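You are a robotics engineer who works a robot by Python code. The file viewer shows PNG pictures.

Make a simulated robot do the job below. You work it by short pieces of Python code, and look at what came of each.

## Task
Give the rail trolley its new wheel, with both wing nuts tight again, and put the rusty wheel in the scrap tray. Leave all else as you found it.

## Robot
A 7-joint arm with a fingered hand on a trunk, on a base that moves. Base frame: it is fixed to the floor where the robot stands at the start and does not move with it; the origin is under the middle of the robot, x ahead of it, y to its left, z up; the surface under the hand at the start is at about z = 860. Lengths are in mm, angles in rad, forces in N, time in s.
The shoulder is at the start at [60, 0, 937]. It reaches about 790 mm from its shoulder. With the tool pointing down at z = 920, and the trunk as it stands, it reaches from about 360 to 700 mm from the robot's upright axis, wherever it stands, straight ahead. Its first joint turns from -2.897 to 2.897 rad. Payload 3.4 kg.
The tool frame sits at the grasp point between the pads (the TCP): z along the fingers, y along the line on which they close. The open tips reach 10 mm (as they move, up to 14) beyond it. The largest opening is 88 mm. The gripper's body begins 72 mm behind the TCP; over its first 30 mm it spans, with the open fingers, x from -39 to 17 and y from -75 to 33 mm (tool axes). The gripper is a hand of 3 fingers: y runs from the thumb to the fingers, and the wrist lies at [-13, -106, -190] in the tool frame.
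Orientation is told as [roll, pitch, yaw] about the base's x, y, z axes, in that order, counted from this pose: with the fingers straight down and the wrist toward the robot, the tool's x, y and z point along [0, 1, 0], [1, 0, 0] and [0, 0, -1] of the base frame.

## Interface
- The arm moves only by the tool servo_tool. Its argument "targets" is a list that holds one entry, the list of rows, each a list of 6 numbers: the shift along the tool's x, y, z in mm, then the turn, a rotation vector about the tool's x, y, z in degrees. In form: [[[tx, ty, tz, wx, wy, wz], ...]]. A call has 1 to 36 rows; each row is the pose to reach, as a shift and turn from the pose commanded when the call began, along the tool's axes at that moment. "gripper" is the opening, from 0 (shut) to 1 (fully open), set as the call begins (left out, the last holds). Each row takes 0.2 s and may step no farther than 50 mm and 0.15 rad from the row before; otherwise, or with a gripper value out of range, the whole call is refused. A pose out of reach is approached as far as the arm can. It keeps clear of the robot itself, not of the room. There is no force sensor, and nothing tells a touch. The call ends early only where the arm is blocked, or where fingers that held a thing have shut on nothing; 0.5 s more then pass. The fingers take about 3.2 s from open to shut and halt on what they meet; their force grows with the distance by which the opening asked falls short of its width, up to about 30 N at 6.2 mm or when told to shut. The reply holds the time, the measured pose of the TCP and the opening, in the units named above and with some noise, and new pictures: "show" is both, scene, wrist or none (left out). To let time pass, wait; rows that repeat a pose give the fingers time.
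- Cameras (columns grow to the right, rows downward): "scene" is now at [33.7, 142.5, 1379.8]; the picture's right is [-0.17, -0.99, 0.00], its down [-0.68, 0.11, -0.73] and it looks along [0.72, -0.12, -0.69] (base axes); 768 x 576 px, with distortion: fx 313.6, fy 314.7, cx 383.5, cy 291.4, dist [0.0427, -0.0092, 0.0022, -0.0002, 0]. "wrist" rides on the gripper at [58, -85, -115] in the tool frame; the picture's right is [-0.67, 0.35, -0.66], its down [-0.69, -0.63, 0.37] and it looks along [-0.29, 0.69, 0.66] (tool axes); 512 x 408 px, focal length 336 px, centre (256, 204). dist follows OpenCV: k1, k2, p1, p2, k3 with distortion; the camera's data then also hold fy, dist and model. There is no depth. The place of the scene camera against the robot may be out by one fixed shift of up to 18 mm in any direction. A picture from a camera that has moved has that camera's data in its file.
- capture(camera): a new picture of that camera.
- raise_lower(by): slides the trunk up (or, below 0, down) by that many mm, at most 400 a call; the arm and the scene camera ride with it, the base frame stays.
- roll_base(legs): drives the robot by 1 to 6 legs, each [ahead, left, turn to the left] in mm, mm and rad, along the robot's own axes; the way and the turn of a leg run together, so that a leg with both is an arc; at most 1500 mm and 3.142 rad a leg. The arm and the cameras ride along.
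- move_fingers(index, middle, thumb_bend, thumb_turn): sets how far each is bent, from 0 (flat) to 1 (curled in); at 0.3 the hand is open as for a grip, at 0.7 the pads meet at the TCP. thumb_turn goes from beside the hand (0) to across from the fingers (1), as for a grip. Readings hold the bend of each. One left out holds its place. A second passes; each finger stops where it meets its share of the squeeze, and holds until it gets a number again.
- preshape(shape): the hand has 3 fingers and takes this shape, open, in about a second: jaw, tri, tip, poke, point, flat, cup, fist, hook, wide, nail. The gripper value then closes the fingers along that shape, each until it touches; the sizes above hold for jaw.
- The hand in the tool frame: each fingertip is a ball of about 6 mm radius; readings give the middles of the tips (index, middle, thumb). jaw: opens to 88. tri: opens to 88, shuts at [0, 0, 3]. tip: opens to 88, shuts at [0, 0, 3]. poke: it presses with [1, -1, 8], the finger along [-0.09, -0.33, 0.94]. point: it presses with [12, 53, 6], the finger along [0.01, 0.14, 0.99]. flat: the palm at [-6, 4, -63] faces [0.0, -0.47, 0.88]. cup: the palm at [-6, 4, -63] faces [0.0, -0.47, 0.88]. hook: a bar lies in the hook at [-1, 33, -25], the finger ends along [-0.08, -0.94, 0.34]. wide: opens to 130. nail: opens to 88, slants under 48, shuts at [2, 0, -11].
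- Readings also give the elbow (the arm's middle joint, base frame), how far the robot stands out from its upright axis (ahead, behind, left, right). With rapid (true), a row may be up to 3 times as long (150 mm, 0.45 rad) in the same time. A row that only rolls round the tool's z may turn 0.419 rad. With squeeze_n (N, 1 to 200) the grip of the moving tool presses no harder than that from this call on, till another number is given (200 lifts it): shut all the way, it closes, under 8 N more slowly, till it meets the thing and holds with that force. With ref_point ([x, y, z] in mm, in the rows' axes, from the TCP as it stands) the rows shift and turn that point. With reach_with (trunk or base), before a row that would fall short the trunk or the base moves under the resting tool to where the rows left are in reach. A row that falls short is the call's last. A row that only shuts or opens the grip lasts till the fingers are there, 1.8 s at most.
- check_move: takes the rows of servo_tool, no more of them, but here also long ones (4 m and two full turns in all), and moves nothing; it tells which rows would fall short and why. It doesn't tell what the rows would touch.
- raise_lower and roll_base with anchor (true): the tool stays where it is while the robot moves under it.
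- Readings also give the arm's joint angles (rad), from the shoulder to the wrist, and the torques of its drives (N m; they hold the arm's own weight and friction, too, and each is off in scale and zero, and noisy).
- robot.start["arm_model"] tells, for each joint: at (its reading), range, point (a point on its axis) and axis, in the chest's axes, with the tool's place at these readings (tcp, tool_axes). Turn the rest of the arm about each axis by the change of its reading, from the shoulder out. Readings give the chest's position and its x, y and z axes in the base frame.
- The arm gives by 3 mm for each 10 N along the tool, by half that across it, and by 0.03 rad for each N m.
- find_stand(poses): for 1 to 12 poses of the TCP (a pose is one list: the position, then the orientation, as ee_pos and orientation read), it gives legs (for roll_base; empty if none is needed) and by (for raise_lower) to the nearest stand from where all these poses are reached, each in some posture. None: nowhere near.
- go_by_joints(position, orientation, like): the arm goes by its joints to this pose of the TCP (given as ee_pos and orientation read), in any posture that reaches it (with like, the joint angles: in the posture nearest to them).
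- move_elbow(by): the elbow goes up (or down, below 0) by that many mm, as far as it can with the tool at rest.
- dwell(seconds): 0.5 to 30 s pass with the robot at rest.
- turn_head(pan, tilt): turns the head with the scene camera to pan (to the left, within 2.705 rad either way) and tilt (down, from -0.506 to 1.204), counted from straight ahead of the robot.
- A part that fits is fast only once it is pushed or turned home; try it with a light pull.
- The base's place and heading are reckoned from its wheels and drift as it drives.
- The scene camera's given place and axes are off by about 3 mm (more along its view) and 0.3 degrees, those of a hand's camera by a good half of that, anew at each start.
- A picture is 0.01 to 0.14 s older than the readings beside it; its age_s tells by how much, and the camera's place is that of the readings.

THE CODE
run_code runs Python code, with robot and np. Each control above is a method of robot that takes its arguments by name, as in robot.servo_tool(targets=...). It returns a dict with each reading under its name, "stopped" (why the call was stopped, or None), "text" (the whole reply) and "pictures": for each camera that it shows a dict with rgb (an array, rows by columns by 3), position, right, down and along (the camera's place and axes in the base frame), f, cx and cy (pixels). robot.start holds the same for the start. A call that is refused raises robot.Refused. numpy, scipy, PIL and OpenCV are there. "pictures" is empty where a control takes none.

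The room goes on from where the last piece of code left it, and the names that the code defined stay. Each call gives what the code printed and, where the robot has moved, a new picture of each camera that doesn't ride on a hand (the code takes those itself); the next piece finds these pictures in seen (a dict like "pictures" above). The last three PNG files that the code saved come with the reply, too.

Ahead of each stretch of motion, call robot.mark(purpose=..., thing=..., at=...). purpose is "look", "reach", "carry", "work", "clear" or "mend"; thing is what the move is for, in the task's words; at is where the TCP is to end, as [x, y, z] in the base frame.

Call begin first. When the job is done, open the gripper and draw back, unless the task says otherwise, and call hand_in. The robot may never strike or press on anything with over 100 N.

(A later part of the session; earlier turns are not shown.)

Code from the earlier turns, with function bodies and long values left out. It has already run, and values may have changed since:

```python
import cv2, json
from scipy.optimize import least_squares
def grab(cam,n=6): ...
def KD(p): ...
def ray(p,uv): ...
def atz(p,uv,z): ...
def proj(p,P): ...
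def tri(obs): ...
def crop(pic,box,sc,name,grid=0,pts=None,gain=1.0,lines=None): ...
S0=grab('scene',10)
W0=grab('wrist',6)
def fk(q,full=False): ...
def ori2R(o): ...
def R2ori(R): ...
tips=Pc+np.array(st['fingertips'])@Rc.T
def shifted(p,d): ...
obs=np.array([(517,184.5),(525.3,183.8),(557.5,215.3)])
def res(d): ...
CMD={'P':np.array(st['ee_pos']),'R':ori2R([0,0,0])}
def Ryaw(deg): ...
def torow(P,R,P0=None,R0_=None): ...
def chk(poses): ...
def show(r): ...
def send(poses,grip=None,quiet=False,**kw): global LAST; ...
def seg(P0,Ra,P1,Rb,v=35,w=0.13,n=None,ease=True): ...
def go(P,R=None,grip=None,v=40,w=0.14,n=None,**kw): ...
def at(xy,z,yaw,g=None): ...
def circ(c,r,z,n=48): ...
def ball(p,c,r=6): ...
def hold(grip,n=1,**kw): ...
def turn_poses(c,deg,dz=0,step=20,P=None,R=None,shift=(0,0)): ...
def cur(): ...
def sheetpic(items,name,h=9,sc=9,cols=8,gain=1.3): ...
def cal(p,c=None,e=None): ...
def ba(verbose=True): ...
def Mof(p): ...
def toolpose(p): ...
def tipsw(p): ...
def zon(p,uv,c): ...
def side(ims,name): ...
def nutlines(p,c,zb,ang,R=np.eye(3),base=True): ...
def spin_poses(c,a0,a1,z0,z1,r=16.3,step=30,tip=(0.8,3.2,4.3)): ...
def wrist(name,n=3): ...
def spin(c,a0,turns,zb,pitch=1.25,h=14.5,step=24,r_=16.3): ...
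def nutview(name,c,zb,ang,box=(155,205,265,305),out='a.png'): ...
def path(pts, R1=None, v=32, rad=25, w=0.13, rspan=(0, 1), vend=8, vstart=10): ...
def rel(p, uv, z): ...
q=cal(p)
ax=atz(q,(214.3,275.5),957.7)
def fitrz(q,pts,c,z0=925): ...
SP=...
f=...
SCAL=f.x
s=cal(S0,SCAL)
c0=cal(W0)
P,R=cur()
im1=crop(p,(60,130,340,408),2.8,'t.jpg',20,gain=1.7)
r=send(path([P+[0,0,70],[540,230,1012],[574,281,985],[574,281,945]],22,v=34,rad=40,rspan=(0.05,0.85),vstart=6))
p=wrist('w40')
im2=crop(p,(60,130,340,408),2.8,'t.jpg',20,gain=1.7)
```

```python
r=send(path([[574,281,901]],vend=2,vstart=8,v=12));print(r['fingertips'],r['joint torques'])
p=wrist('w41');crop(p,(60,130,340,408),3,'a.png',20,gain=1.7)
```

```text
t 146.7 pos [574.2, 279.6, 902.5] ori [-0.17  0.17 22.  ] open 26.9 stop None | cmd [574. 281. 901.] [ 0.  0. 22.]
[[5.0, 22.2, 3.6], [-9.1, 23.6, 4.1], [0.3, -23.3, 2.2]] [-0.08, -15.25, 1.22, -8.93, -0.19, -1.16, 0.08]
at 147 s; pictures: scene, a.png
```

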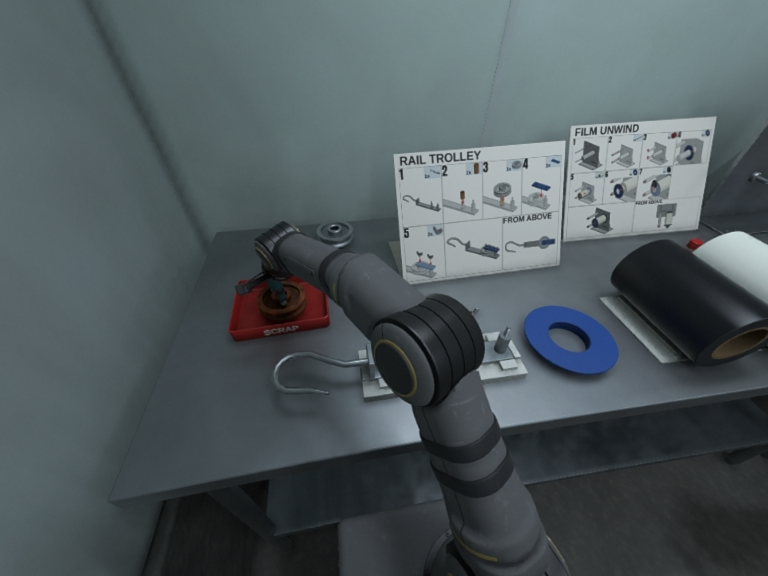

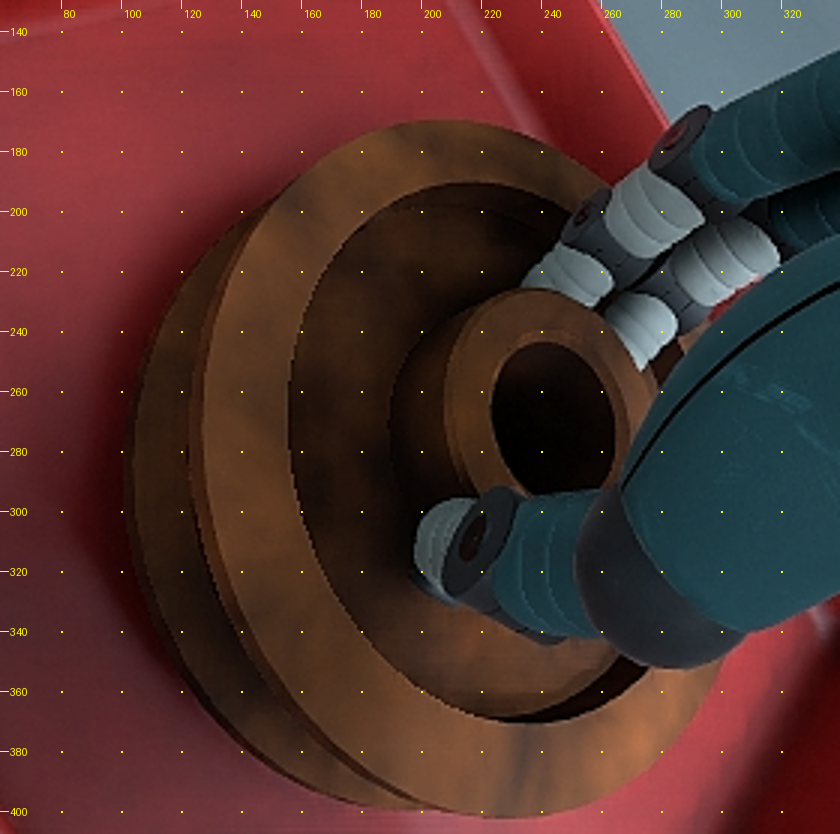

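```python
for i in range(3):
    r=go(CMD['P']+[0,0,-3],n=2);print(r['joint torques'])
    if r['joint torques'][1]>-13: break
if r['joint torques'][1]>-13:
    ZTRAY=CMD['P'][2]
    robot.mark(purpose='clear',thing='rusty wheel',at=[574,281,960])
    r=hold(0.56);print(r['joint torques'])
p=wrist('w42');crop(p,(60,130,340,408),3,'a.png',20,gain=1.7)
print(r['text'])
```

```text
t 147.4 pos [574.6, 280.0, 900.5] ori [-0.17  0.11 22.  ] open 27.3 stop None | cmd [574. 281. 898.] [ 0.  0. 22.]
[-0.64, -12.94, 1.08, -7.2, -0.1, -0.91, 0.14]
t 149.4 pos [574.7, 279.0, 899.3] ori [-0.17  0.   22.12] open 49.7 stop None | cmd [574. 281. 898.] [ 0.  0. 22.]
[0.32, -9.23, 0.29, -3.99, -0.2, -0.22, 0.07]
time_s: 149.4
ee_pos: [574.7, 279.0, 899.3]
orientation: [-0.003, 0.0, 0.386]
opening: 49.7
shape: jaw
bend: [0.48, 0.46, 0.48, 1.0]
fingertips: [[5.1, 31.8, 3.1], [-8.9, 31.7, 3.2], [-0.1, -31.6, 2.0]]
joint angles: [-0.325, 0.585, 0.258, 1.264, -0.337, 0.682, 0.302]
joint torques: [0.32, -9.23, 0.29, -3.99, -0.2, -0.22, 0.07]
elbow: [217.9, 64.4, 1135.3]
joints allow a turn about the tool's z of: [1.047, -1.047]
trunk travel left (down, up): [-410.0, 180.0]
robot x, y, heading: [-0.3, -0.3, -0.001]
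stands out: [634.0, 245.0, 315.0, 237.0]
chest position: [-0.6, 0.8, 936.6]
chest axes: [[1.0, 0.0, 0.0005], [0.0, 1.0, -0.0008], [-0.0005, 0.0008, 1.0]]
head pan, tilt: [-0.168, 0.756]
at 149 s; pictures: scene, a.png
```

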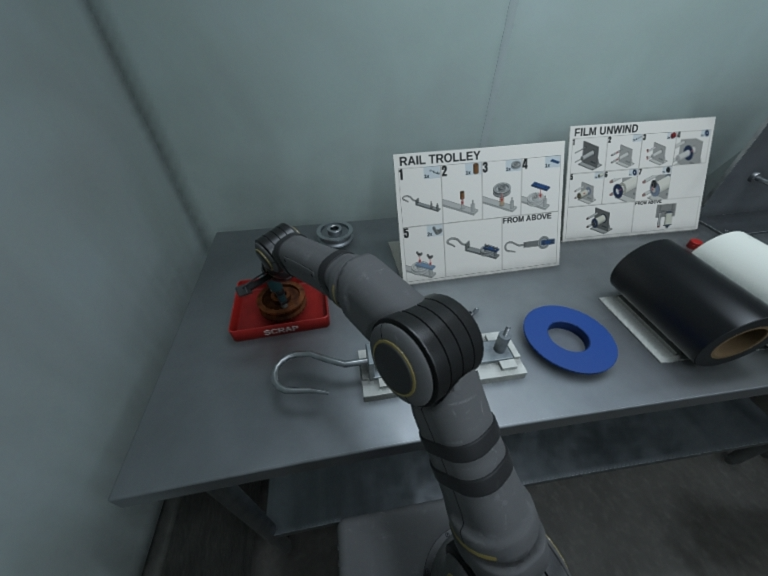

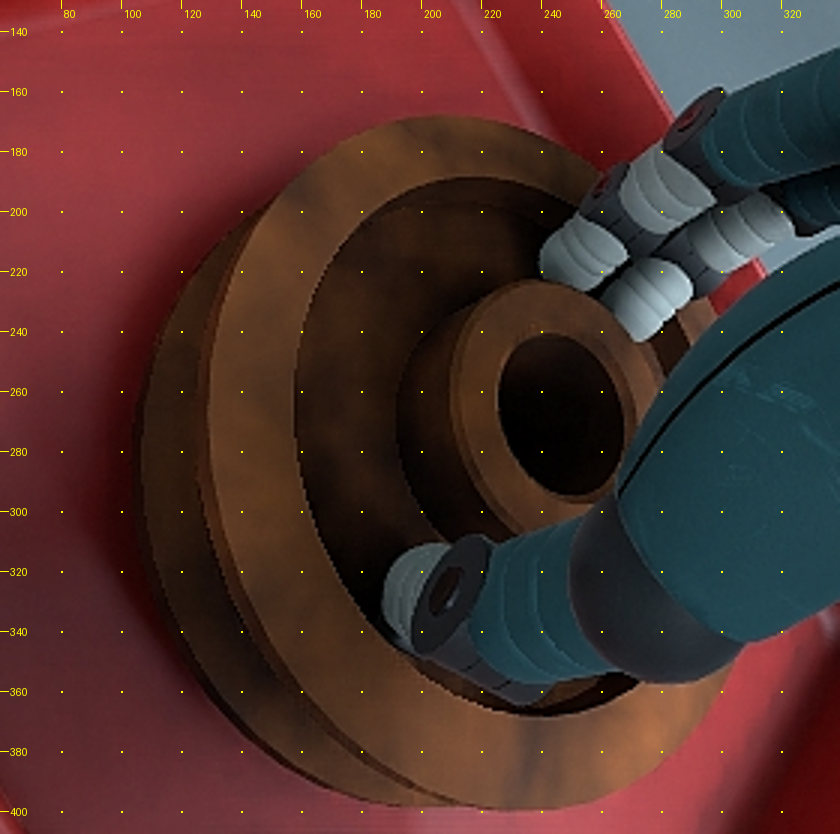

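```python
def Ryp(yaw,pitch): return ori2R([0,np.radians(pitch),np.radians(yaw)])
NW=np.array([825.3,146.5]);yw=11.;u=np.array([np.cos(np.radians(yw)),np.sin(np.radians(yw))])
P,R=cur()
for pit in (-22,-25,-28):
    T=np.r_[NW-47*u,891]
    print(pit,chk([(P+[0,0,60],R),(T+[-15,0,45],Ryp(yw,pit)),(T,Ryp(yw,pit))]))
for x in (695,705,715):
  for pit in (0,-3,-5):
    print(x,pit,chk([(P+[0,0,60],R),([x,122,925],Ryp(yw,pit)),([x,122,897],Ryp(yw,pit))]).split('\n')[0])
for uv in [(345.7,287),(383,285),(364.5,299.5)]: print(atz(s,uv,864))
print(atz(s,(387.5,241),862))
```

```text
-22 every row is in reach
fingertips at the last pose, as now bent (base frame): [[809.0, 147.0, 900.0], [813.0, 134.0, 899.0], [753.0, 131.0, 878.0]]
-25 every row is in reach
fingertips at the last pose, as now bent (base frame): [[808.0, 147.0, 902.0], [812.0, 134.0, 901.0], [754.0, 131.0, 876.0]]
-28 every row is in reach
fingertips at the last pose, as now bent (base frame): [[808.0, 147.0, 903.0], [812.0, 133.0, 903.0], [755.0, 131.0, 875.0]]
695 0 every row is in reach
695 -3 every row is in reach
695 -5 every row is in reach
705 0 would fall short: row 2 (row 2: the arm is stretched; short by 11.0 mm and 0.017 rad; another posture of the arm reaches the last pose; with reach_with the robot looks for a place from which the rows are in reach)
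705 -3 every row is in reach
705 -5 every row is in reach
715 0 would fall short: row 2, 3 (row 2: the arm is stretched; short by 33.0 mm and 0.035 rad; the last pose is in reach with the trunk moved by 50.0 mm; with reach_with the robot looks for a place from which the rows are in reach)
715 -3 would fall short: row 2 (row 2: the arm is stretched; short by 9.0 mm and 0.0 rad; another posture of the arm reaches the last pose; with reach_with the robot looks for a place from which the rows are in reach)
715 -5 every row is in reach
[615.5  131.72 864.  ]
[607.83  40.08 864.  ]
[564.92  91.37 864.  ]
[796.07  -4.31 862.  ]
at 149 s; pictures: scene
```

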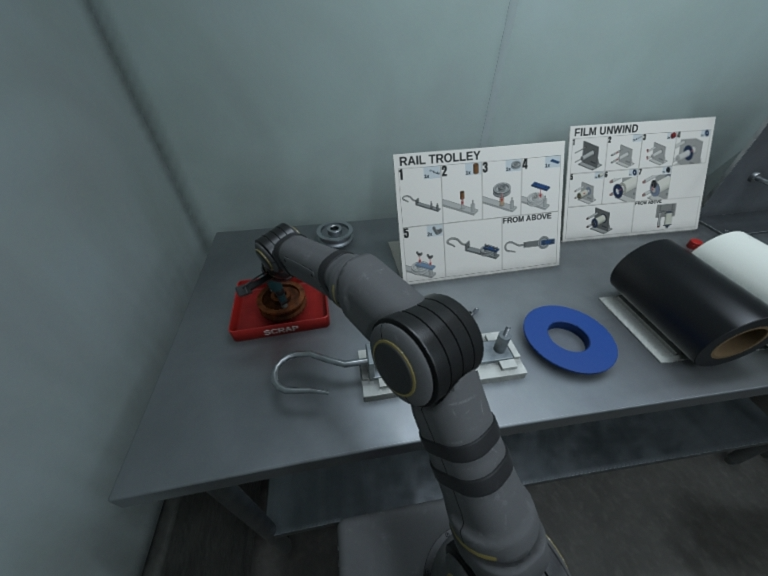

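```python
yw=6.;u=np.array([np.cos(np.radians(yw)),np.sin(np.radians(yw))]);RW=Ryp(yw,-23)
T=np.r_[NW-47*u,891]
robot.mark(purpose='reach',thing='new wheel',at=[float(v) for v in T])
P,R=cur()
ps=path([P+[0,0,55],[700,175,955],T+[-14,0,40]],RW,rspan=(0.08,0.7),v=34,rad=35)
print(chk(ps+[(T+[3,0,0],RW)]))
r=send(ps[:2]);
r=send(ps[2:],grip=0.26);print(r['text'])
p=wrist('w43');q=cal(p)
def wheellines(q,c,zt): # zt: hub top
    return [proj(q,circ(c,r_,zt-d)) for r_,d in((52.5,6.5),(41,6.5),(21,0),(13.6,0))]
crop(p,(0,0,512,408),2.5,'b.png',20,gain=1.3)
crop(p,(120,140,340,340),6,'a.png',10,gain=1.4,lines=wheellines(q,NW,901))
```

```text
every row is in reach
fingertips at the last pose, as now bent (base frame): [[812.0, 149.0, 901.0], [815.0, 135.0, 900.0], [755.0, 138.0, 877.0]]
t 150.5 pos [576.1, 277.9, 939.6] ori [-0.4  -2.23 20.28] open 49.4 stop None | cmd [576.31 279.06 939.19] [-0.31 -2.47 20.31]
t 152.9 pos [766.8, 140.6, 931.5] ori [ -0.29 -22.92   6.02] open 23.3 stop None | cmd [764.56 141.59 931.  ] [ -0. -23.   6.]
time_s: 152.9
ee_pos: [766.8, 140.6, 931.5]
orientation: [-0.005, -0.4, 0.105]
opening: 23.3
shape: jaw
bend: [0.6, 0.6, 0.59, 1.0]
fingertips: [[5.9, 16.5, 2.9], [-8.2, 18.2, 3.3], [0.6, -17.9, 1.7]]
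joint angles: [-0.145, 0.984, 0.161, 0.663, -0.403, 0.473, 0.307]
joint torques: [0.11, -13.92, 0.32, -5.23, -0.11, -0.6, 0.12]
elbow: [293.0, 39.6, 1051.4]
joints allow a turn about the tool's z of: [0.349, -0.349]
trunk travel left (down, up): [-410.0, 180.0]
robot x, y, heading: [-0.3, -0.3, -0.001]
stands out: [804.0, 245.0, 239.0, 237.0]
chest position: [-1.2, 0.6, 937.3]
chest axes: [[1.0, 0.0, -0.0002], [0.0, 1.0, -0.0007], [0.0002, 0.0007, 1.0]]
head pan, tilt: [-0.168, 0.756]
at 153 s; pictures: scene, b.png, a.png
```

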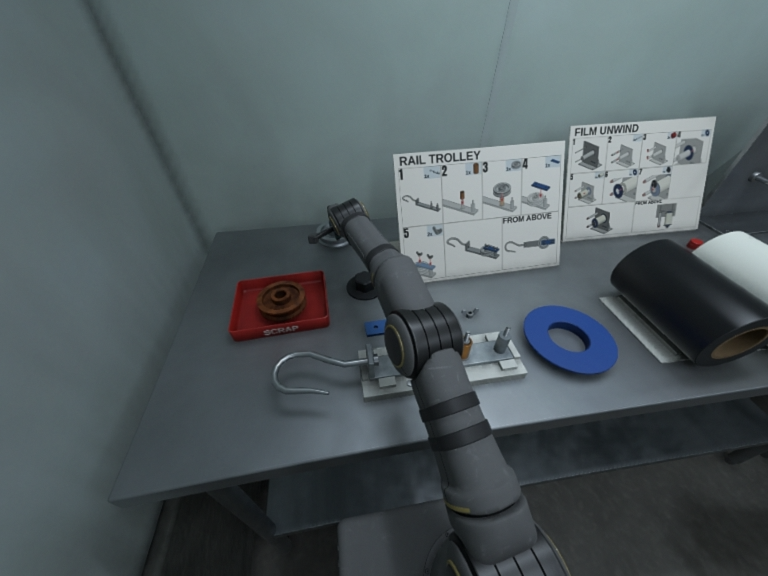

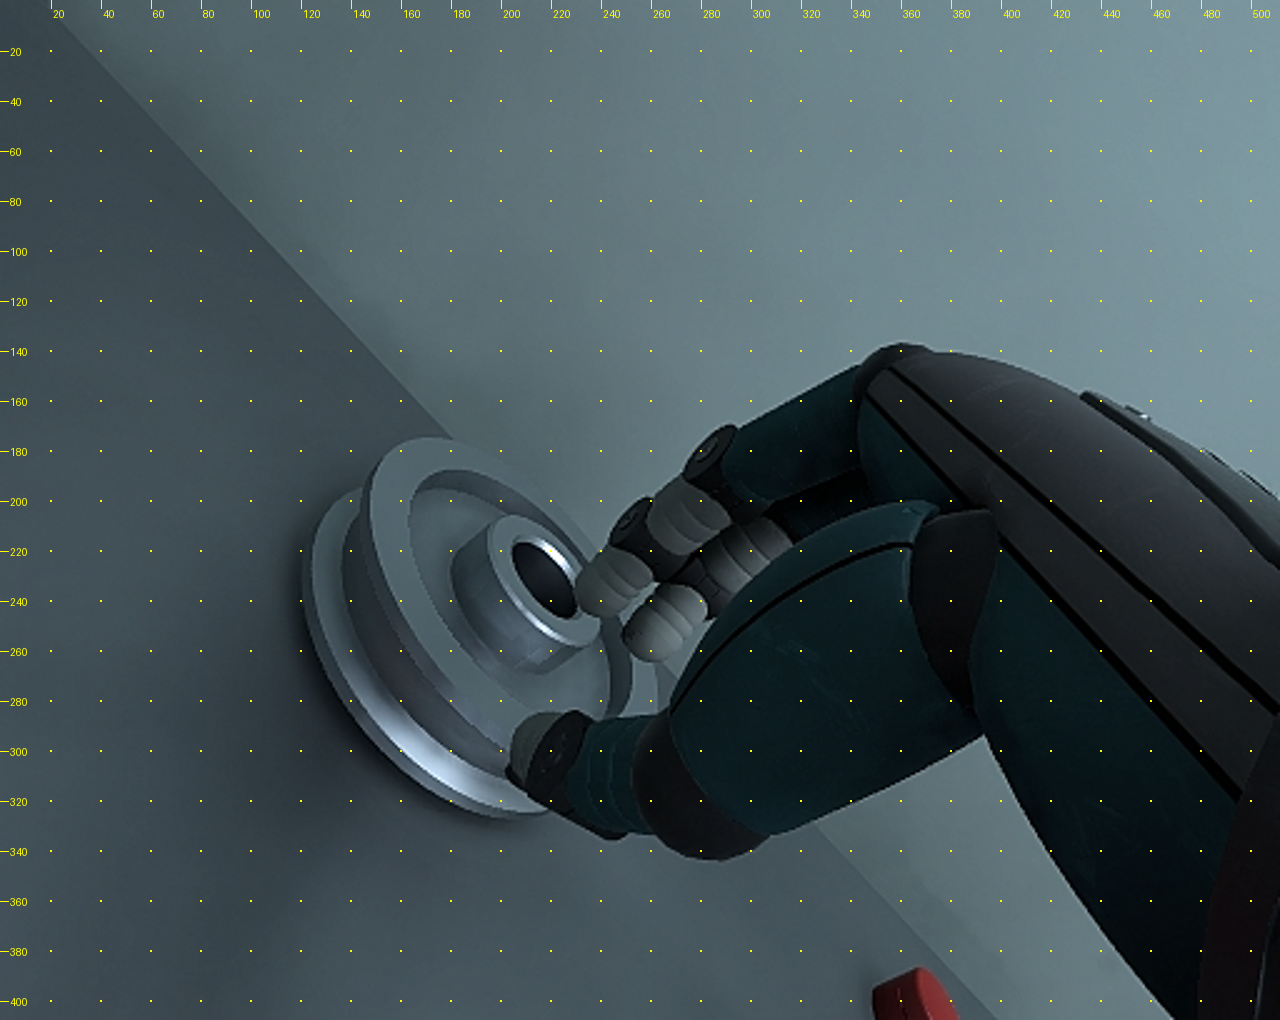

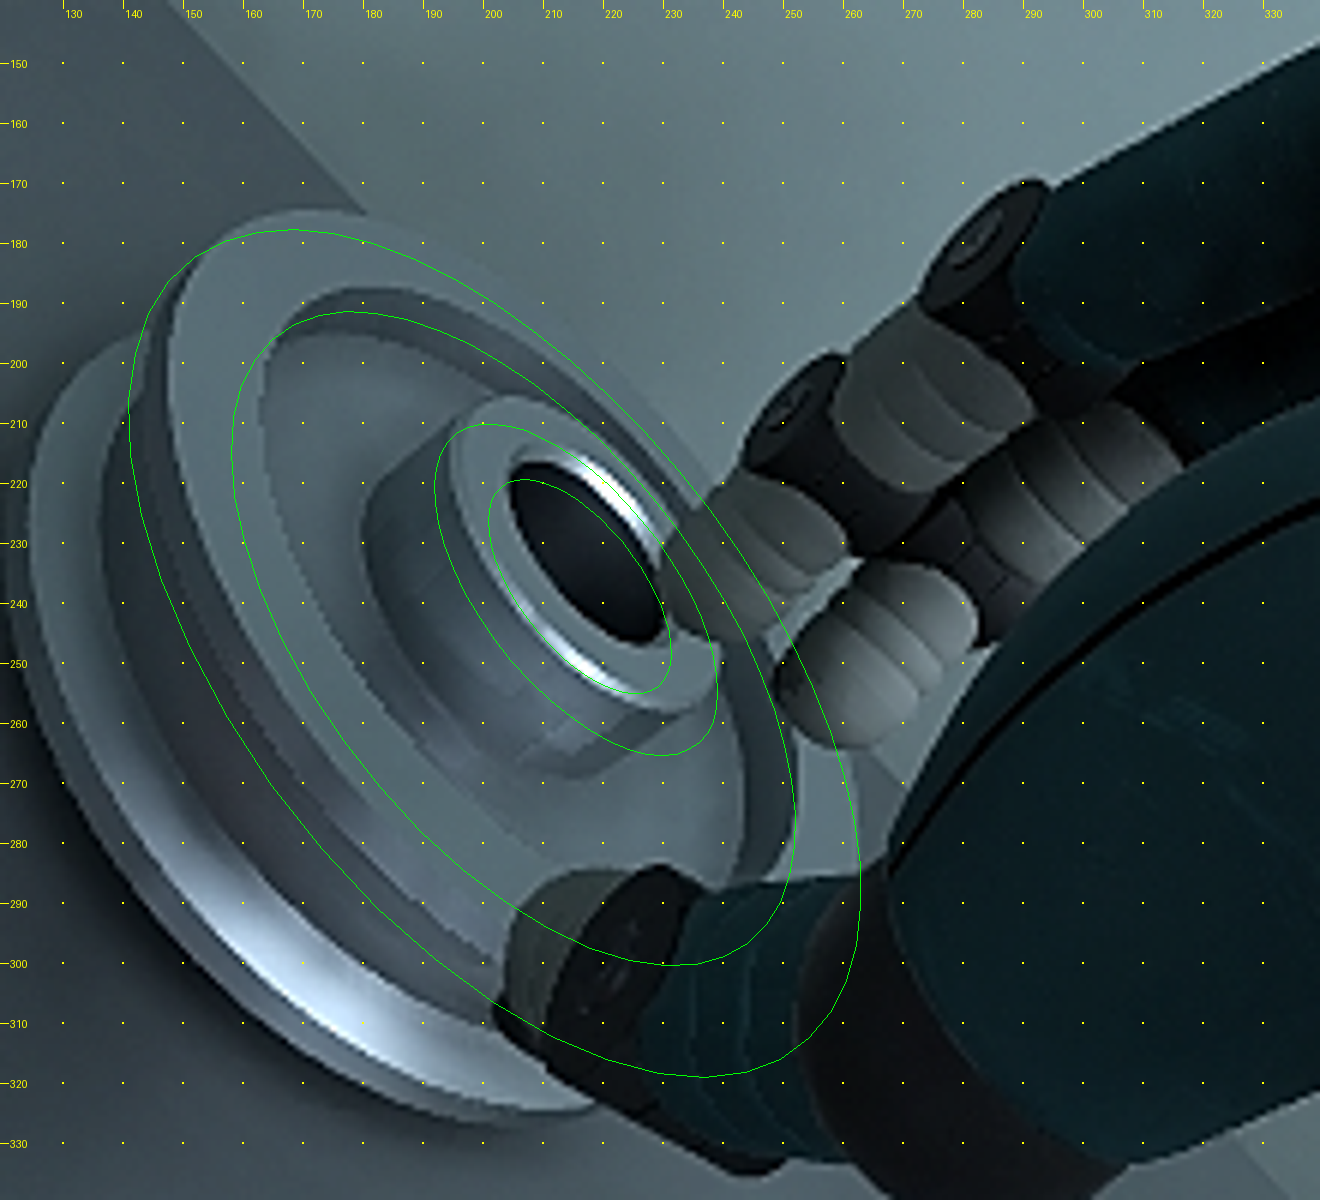

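```python
from scipy.ndimage import map_coordinates,gaussian_filter
def edgefit(q,model,x0,sig,ks=(4,3,2,1.5),thr=2.0,mask=None):
    # model(x)-> list of closed/open 3D polylines ; fits x to the picture's edges
    I=np.stack([gaussian_filter(np.sqrt(q['rgbf'][...,k]+4)*12,0.6) for k in range(3)],-1);x=np.array(x0,float);x0=x.copy()
    for k in ks:
        Ls=[proj(q,L) for L in model(x)];U=np.vstack(Ls);Tn=np.vstack([np.gradient(L,axis=0) for L in Ls]);Tn/=np.linalg.norm(Tn,axis=1)[:,None]+1e-9;N=np.stack([-Tn[:,1],Tn[:,0]],1)
        ts=np.arange(-k-.5,k+.51,.25);S=U[:,None]+N[:,None]*ts[None,:,None]
        V=np.stack([map_coordinates(I[...,c],[S[...,1],S[...,0]],order=1,mode='nearest') for c in range(3)],-1)
        Gd=np.linalg.norm(V[:,4:]-V[:,:-4],axis=-1);j=Gd.argmax(1);g=Gd.max(1);ok=(g>thr)&(j>0)&(j<Gd.shape[1]-1)&(U[:,0]>2)&(U[:,1]>2)&(U[:,0]<I.shape[1]-3)&(U[:,1]<I.shape[0]-3)
        if mask is not None: ok&=np.array([cv2.pointPolygonTest(np.array(mask,np.float32),(float(a),float(b)),False)<0 for a,b in U])
        Tg=U+N*ts[2:-2][j][:,None]
        f=least_squares(lambda y:np.r_[(((np.vstack([proj(q,L) for L in model(y)])-Tg)*N).sum(1))[ok]/0.4,(y-x0)/sig],x,loss='cauchy');x=f.x
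    return x,int(ok.sum()),float(np.median(np.abs(f.fun[:ok.sum()]))*0.4)
pts=[((171,174.2),52.5,6.5),((147.3,203),52.5,6.5),((182,187.3),41,6.5),((162.5,210),41,6.5),((252.3,272),41,6.5),((205,205.3),21,0),((194,218),21,0),((231,258.3),21,0)]
f=least_squares(lambda x:[np.linalg.norm(atz(q,uv,x[2]-d)[:2]-x[:2])-r_ for uv,r_,d in pts]+[(x[2]-901)*0.3],[830,146,901]);print(f.x,f.fun)
wm=lambda x:[circ(x,r_,x[2]-d,90) for r_,d in((52.5,6.5),(41,6.5),(20.7,0))]
x,n,e=edgefit(q,wm,f.x,np.array([5,5,2.]),ks=(2.5,1.5,1.5));print(x,n,e,toolpose(p)[0],np.degrees(R2ori(toolpose(p)[1])))
print(tri([(s,(333.8,227.7)),(q,(218,231))]))
crop(p,(120,140,340,340),5,'a.png',10,gain=1.4,lines=wheellines(q,x,x[2]));NWfit=x
```

```text
[834.65 147.11 899.87] [ 0.03 -0.69  0.12 -0.06  0.06  0.13  0.74  0.23 -0.34]
[835.92 146.84 899.55] 234 0.26266746085359827 [766.4  142.12 931.06] [ -0.23 -22.97   6.12]
(array([836.91, 146.32, 897.52]), [0.89, 0.89])
at 153 s; pictures: a.png
```

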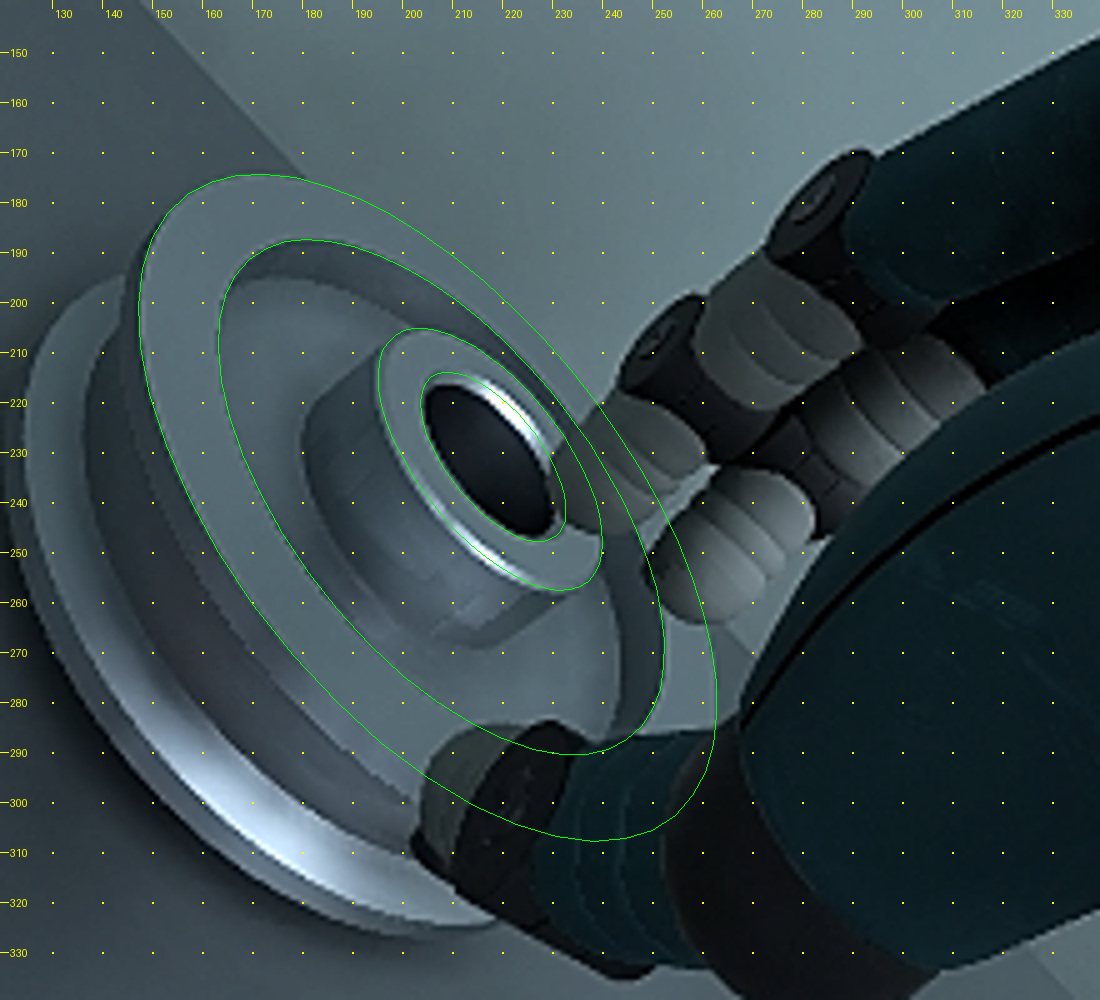

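```python
T=np.array([786.9,142.4,890.0]);RW=Ryp(yw,-25)
robot.mark(purpose='reach',thing='new wheel',at=[float(v) for v in T])
ps=path([T+[-2,0,22],T],RW,rspan=(0,0.5),rad=8,vend=4,v=14)
t=chk(ps);print(t)
assert 'every row' in t
r=send(ps);print(r['fingertips'],r['joint torques'],r['elbow'],r['joint angles'])
p=wrist('w44');q=cal(p)
x,n,e=edgefit(q,wm,NWfit,np.array([5,5,3.]));print(x,n,e,toolpose(p)[0]);print([(round(np.linalg.norm(t[:2]-x[:2]),1),round(t[2]-x[2],1)) for t in tipsw(p)])
crop(p,(130,120,370,360),5,'a.png',10,gain=1.4,lines=wheellines(q,x,x[2]))
```

```text
every row is in reach
fingertips at the last pose, as now bent (base frame): [[804.0, 148.0, 895.0], [807.0, 134.0, 895.0], [773.0, 140.0, 881.0]]
t 155.1 pos [788.0, 142.0, 889.3] ori [  0.   -24.92   6.07] open 23.3 stop None | cmd [786.9 142.4 890. ] [ -0. -25.   6.]
[[5.9, 16.5, 2.9], [-8.2, 18.2, 3.3], [0.6, -17.9, 1.7]] [-0.42, -14.49, 0.22, -5.24, -0.14, -0.61, 0.12] [310.0, 45.0, 1006.0] [-0.155, 1.169, 0.154, 0.485, -0.405, 0.428, 0.297]
[838.07 147.44 899.5 ] 169 0.3251113932012124 [788.96 142.88 890.21]
[(np.float64(33.7), np.float64(-5.0)), (np.float64(32.3), np.float64(-4.7)), (np.float64(64.9), np.float64(-18.3))]
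at 155 s; pictures: scene, a.png
```

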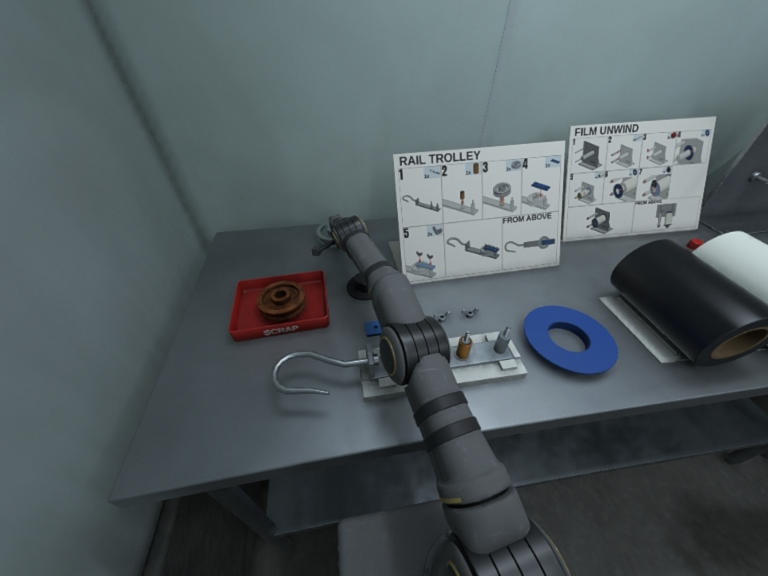

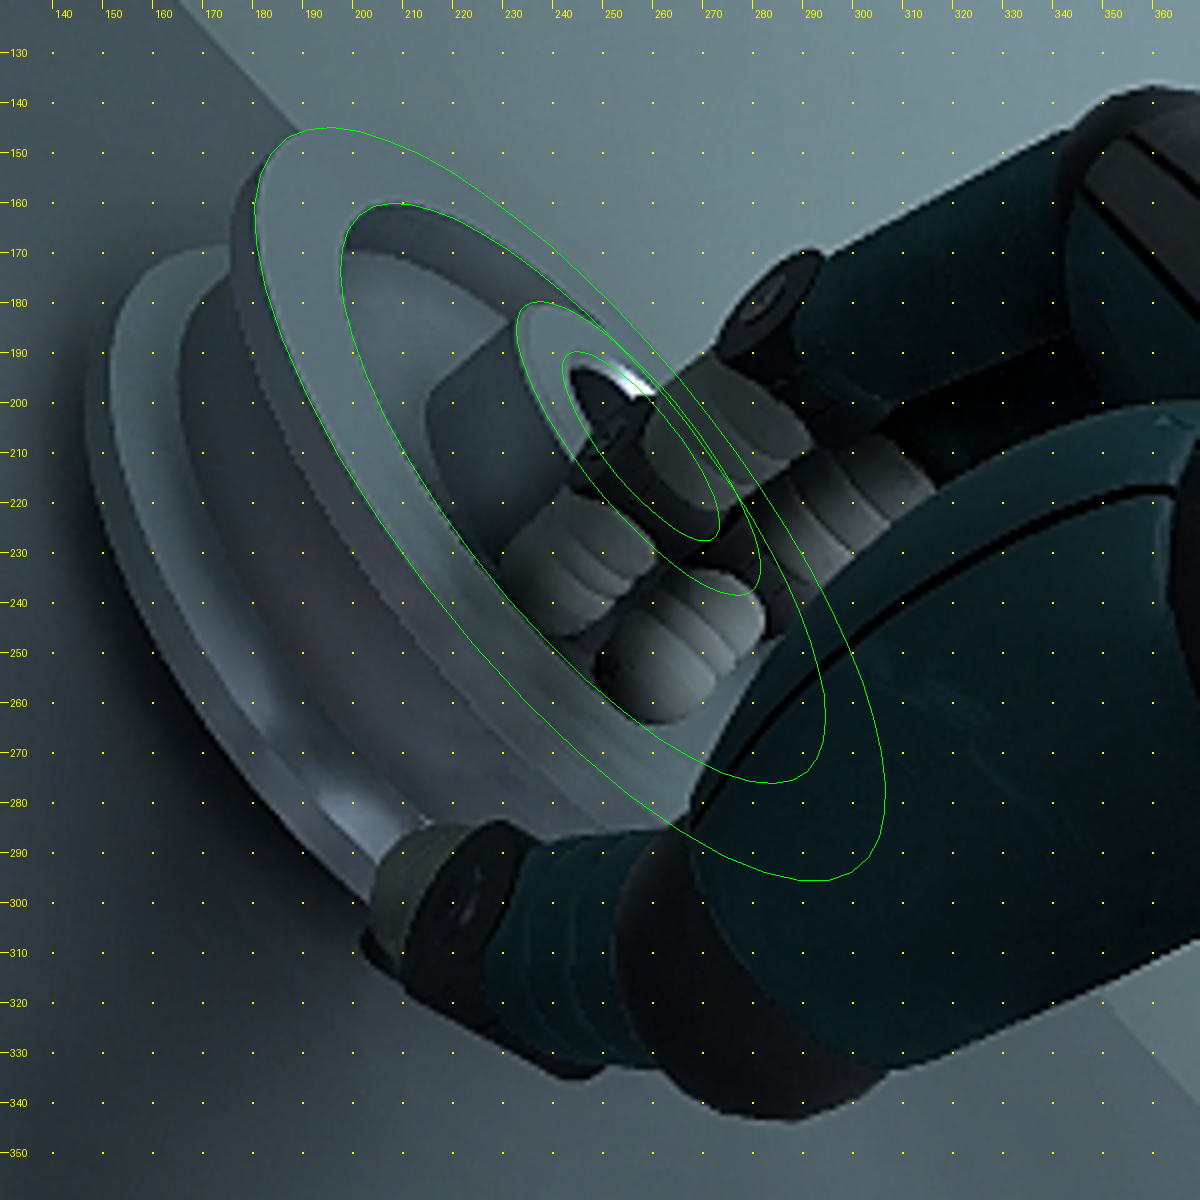

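```python
P,R=cur()
r=send([(P+[1,0,-2.5],R)])
r=hold(0.0,squeeze_n=22);print(r['fingertips'],r['joint torques'])
p=wrist('w45');im1=crop(p,(130,120,370,360),3.2,'t.jpg',20,gain=1.4)
robot.mark(purpose='work',thing='new wheel',at=[659,131,887.5])
P,R=cur();D=np.array([709-837.5,135-147.2,0]);Du=D/np.linalg.norm(D);DRAG0=P.copy()
r=send([(P+Du*d,R) for d in (3,8,15,24,34,44)]);print(r['fingertips'],r['joint torques'])
p=wrist('w46');q=cal(p)
x,n,e=edgefit(q,wm,np.array([837.5,147.2,899.5])+Du*42,np.array([5,5,3.]),ks=(6,4,3,2,1.5));print(x,n,e,toolpose(p)[0]);print([(round(np.linalg.norm(t[:2]-x[:2]),1),round(t[2]-x[2],1)) for t in tipsw(p)])
im2=crop(p,(130,120,370,360),3.2,'t.jpg',20,gain=1.4,lines=wheellines(q,x,x[2]));side([im1,im2],'a.png')
```

```text
t 155.7 pos [788.7, 141.2, 887.9] ori [  0.   -24.98   6.02] open 23.2 stop None | cmd [787.9 142.4 887.5] [ -0. -25.   6.]
t 157.6 pos [790.9, 140.6, 890.3] ori [ -0.17 -25.61   6.02] open 5.8 stop None | cmd [787.9 142.4 887.5] [ -0. -25.   6.]
[[6.0, 6.5, 2.8], [-9.2, 10.5, 4.2], [1.3, -9.6, 2.0]] [-0.9, -9.9, 0.3, -1.75, 0.11, 0.89, 0.13]
t 159.5 pos [745.8, 137.1, 890.5] ori [ -0.06 -25.61   6.07] open 4.8 stop None | cmd [744.1  138.24 887.5 ] [ -0. -25.   6.]
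[[6.0, 6.5, 2.8], [-10.0, 10.1, 2.6], [-0.2, -8.8, 1.6]] [0.11, -9.39, -0.23, -1.87, 0.03, 0.9, 0.04]
[793.37 144.52 898.47] 166 0.30207147528037614 [745.54 138.31 890.68]
[(np.float64(41.4), np.float64(-7.5)), (np.float64(39.6), np.float64(-5.8)), (np.float64(55.5), np.float64(-13.0))]
at 159 s; pictures: scene, a.png
```

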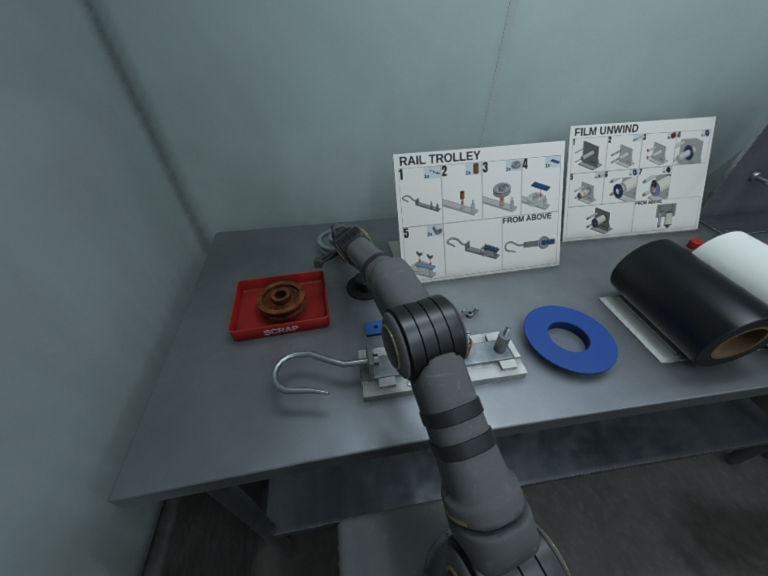

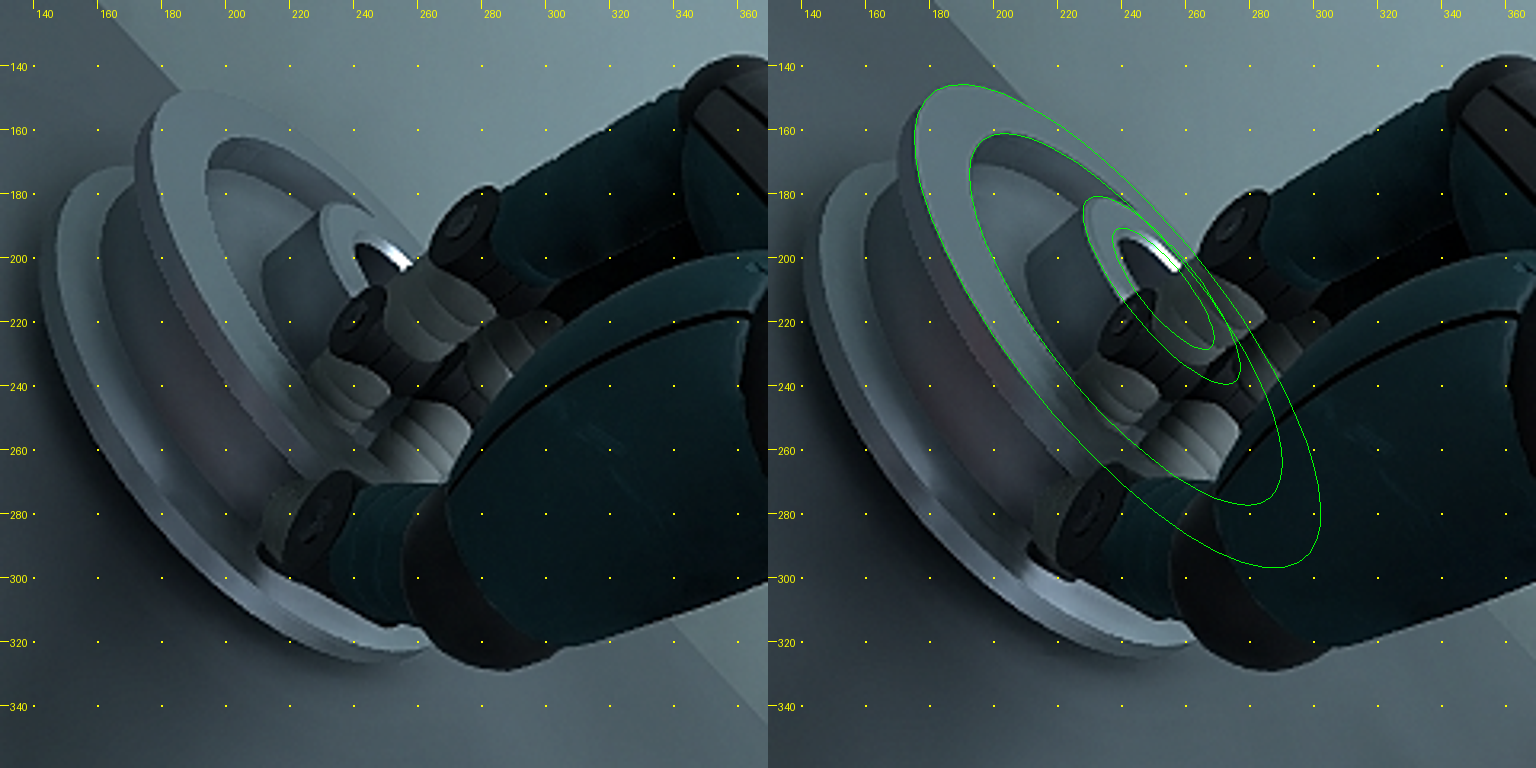

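```python
R=CMD['R']
r=send([(DRAG0+Du*d+[0,0,1.0],R) for d in (50,60,72,85,98,110,120,126,129)]);print(r['fingertips'],r['joint torques'])
r=hold(0.26,squeeze_n=200);print(r['fingertips'],r['joint torques'])
p=wrist('w47');q=cal(p)
x,n,e=edgefit(q,wm,np.array([837.5,147.2,899.5])+Du*128,np.array([5,5,3.]),ks=(6,4,3,2,1.5));print(x,n,e,toolpose(p)[0]);print([(round(np.linalg.norm(t[:2]-x[:2]),1),round(t[2]-x[2],1)) for t in tipsw(p)])
crop(p,(0,0,512,408),2.5,'a.png',20,gain=1.4,lines=wheellines(q,x,x[2]));NWfit=x
```

```text
t 161.7 pos [662.9, 129.1, 891.1] ori [ -0.11 -25.5    6.02] open 4.9 stop None | cmd [659.48 130.21 888.5 ] [ -0. -25.   6.]
[[3.9, 6.6, 2.3], [-8.9, 9.9, 4.4], [-1.1, -9.3, 2.0]] [-1.08, -8.28, -0.54, -2.21, 0.11, 0.37, 0.14]
t 163.1 pos [660.2, 128.2, 890.1] ori [  0.06 -24.87   6.02] open 23.0 stop None | cmd [659.48 130.21 888.5 ] [ -0. -25.   6.]
[[5.6, 17.1, 3.5], [-9.3, 17.6, 3.6], [-0.2, -17.5, 1.8]] [0.3, -10.34, -1.06, -4.66, -0.06, -0.48, 0.08]
[708.04 137.22 899.84] 195 0.4344520331309685 [659.69 129.78 890.21]
[(np.float64(32.0), np.float64(-5.6)), (np.float64(33.5), np.float64(-5.5)), (np.float64(64.0), np.float64(-18.6))]
at 163 s; pictures: scene, a.png
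```

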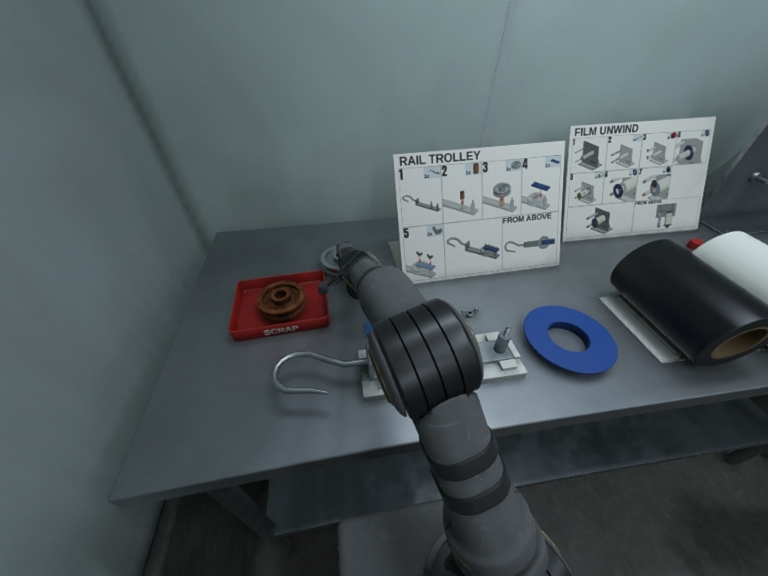

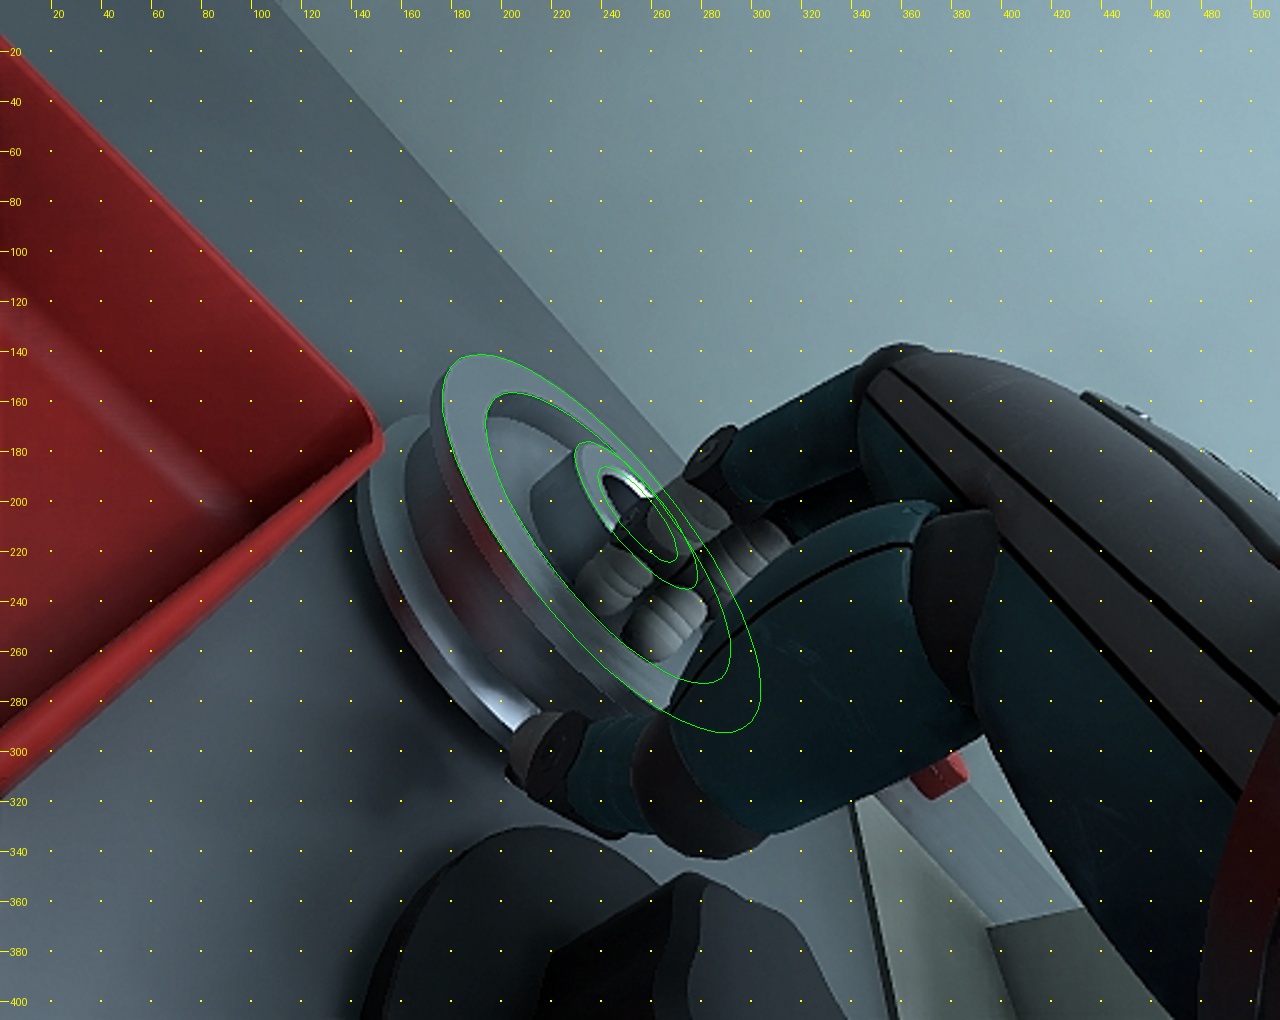

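```python
RG=Ryp(12,-4.5);gW=np.array([-1.3,0.3,0])
Tg=np.array([707.0,137.2,895.8])-RG@gW
P,R=cur()
ps=path([P+[-1,0,32],[690,135,924],Tg+[0,0,20]],RG,rspan=(0.15,1),rad=14,v=20,vend=5)
t=chk(ps+[(Tg,RG),(Tg+[-2,0,25],RG),(Tg+[-10,-2,45],RG),(Tg+[-40,-10,70],RG)]);print(t)
assert 'every row' in t
robot.mark(purpose='reach',thing='new wheel',at=[float(v) for v in Tg])
r=send(ps[:1]);r=send(ps[1:],grip=0.56);print(r['fingertips'],r['joint torques'],r['joint angles'])
p=wrist('w48');q=cal(p)
x,n,e=edgefit(q,wm,NWfit,np.array([5,5,3.]),ks=(6,4,3,2,1.5));print(x,n,e,toolpose(p)[0]);print([(round(np.linalg.norm(t[:2]-x[:2]),1),round(t[2]-x[2],1)) for t in tipsw(p)])
crop(p,(80,150,340,408),4,'a.png',20,gain=1.4,lines=wheellines(q,x,x[2]));NWfit=x
```

```text
every row is in reach
fingertips at the last pose, as now bent (base frame): [[684.0, 136.0, 964.0], [688.0, 122.0, 963.0], [650.0, 124.0, 962.0]]
t 163.9 pos [660.7, 129.7, 905.2] ori [ -0.34 -23.72   6.65] open 23.1 stop None | cmd [658.99 130.21 903.98] [ -0.07 -23.79   6.38]
t 165.3 pos [706.9, 137.7, 916.2] ori [ 0.   -4.3  12.15] open 47.6 stop None | cmd [706.44 138.41 915.78] [ 0.  -4.5 12. ]
[[4.7, 29.4, 4.2], [-8.0, 31.6, 3.4], [0.2, -30.4, 2.9]] [-0.14, -12.73, 1.06, -5.25, 0.01, -0.44, 0.04] [-0.07, 0.962, 0.335, 0.618, -0.316, 0.869, 0.066]
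[705.98 137.54 899.4 ] 207 0.268331663874771 [706.74 137.84 917.27]
[(np.float64(30.8), np.float64(16.0)), (np.float64(33.5), np.float64(17.0)), (np.float64(29.3), np.float64(12.6))]
at 165 s; pictures: scene, a.png
```

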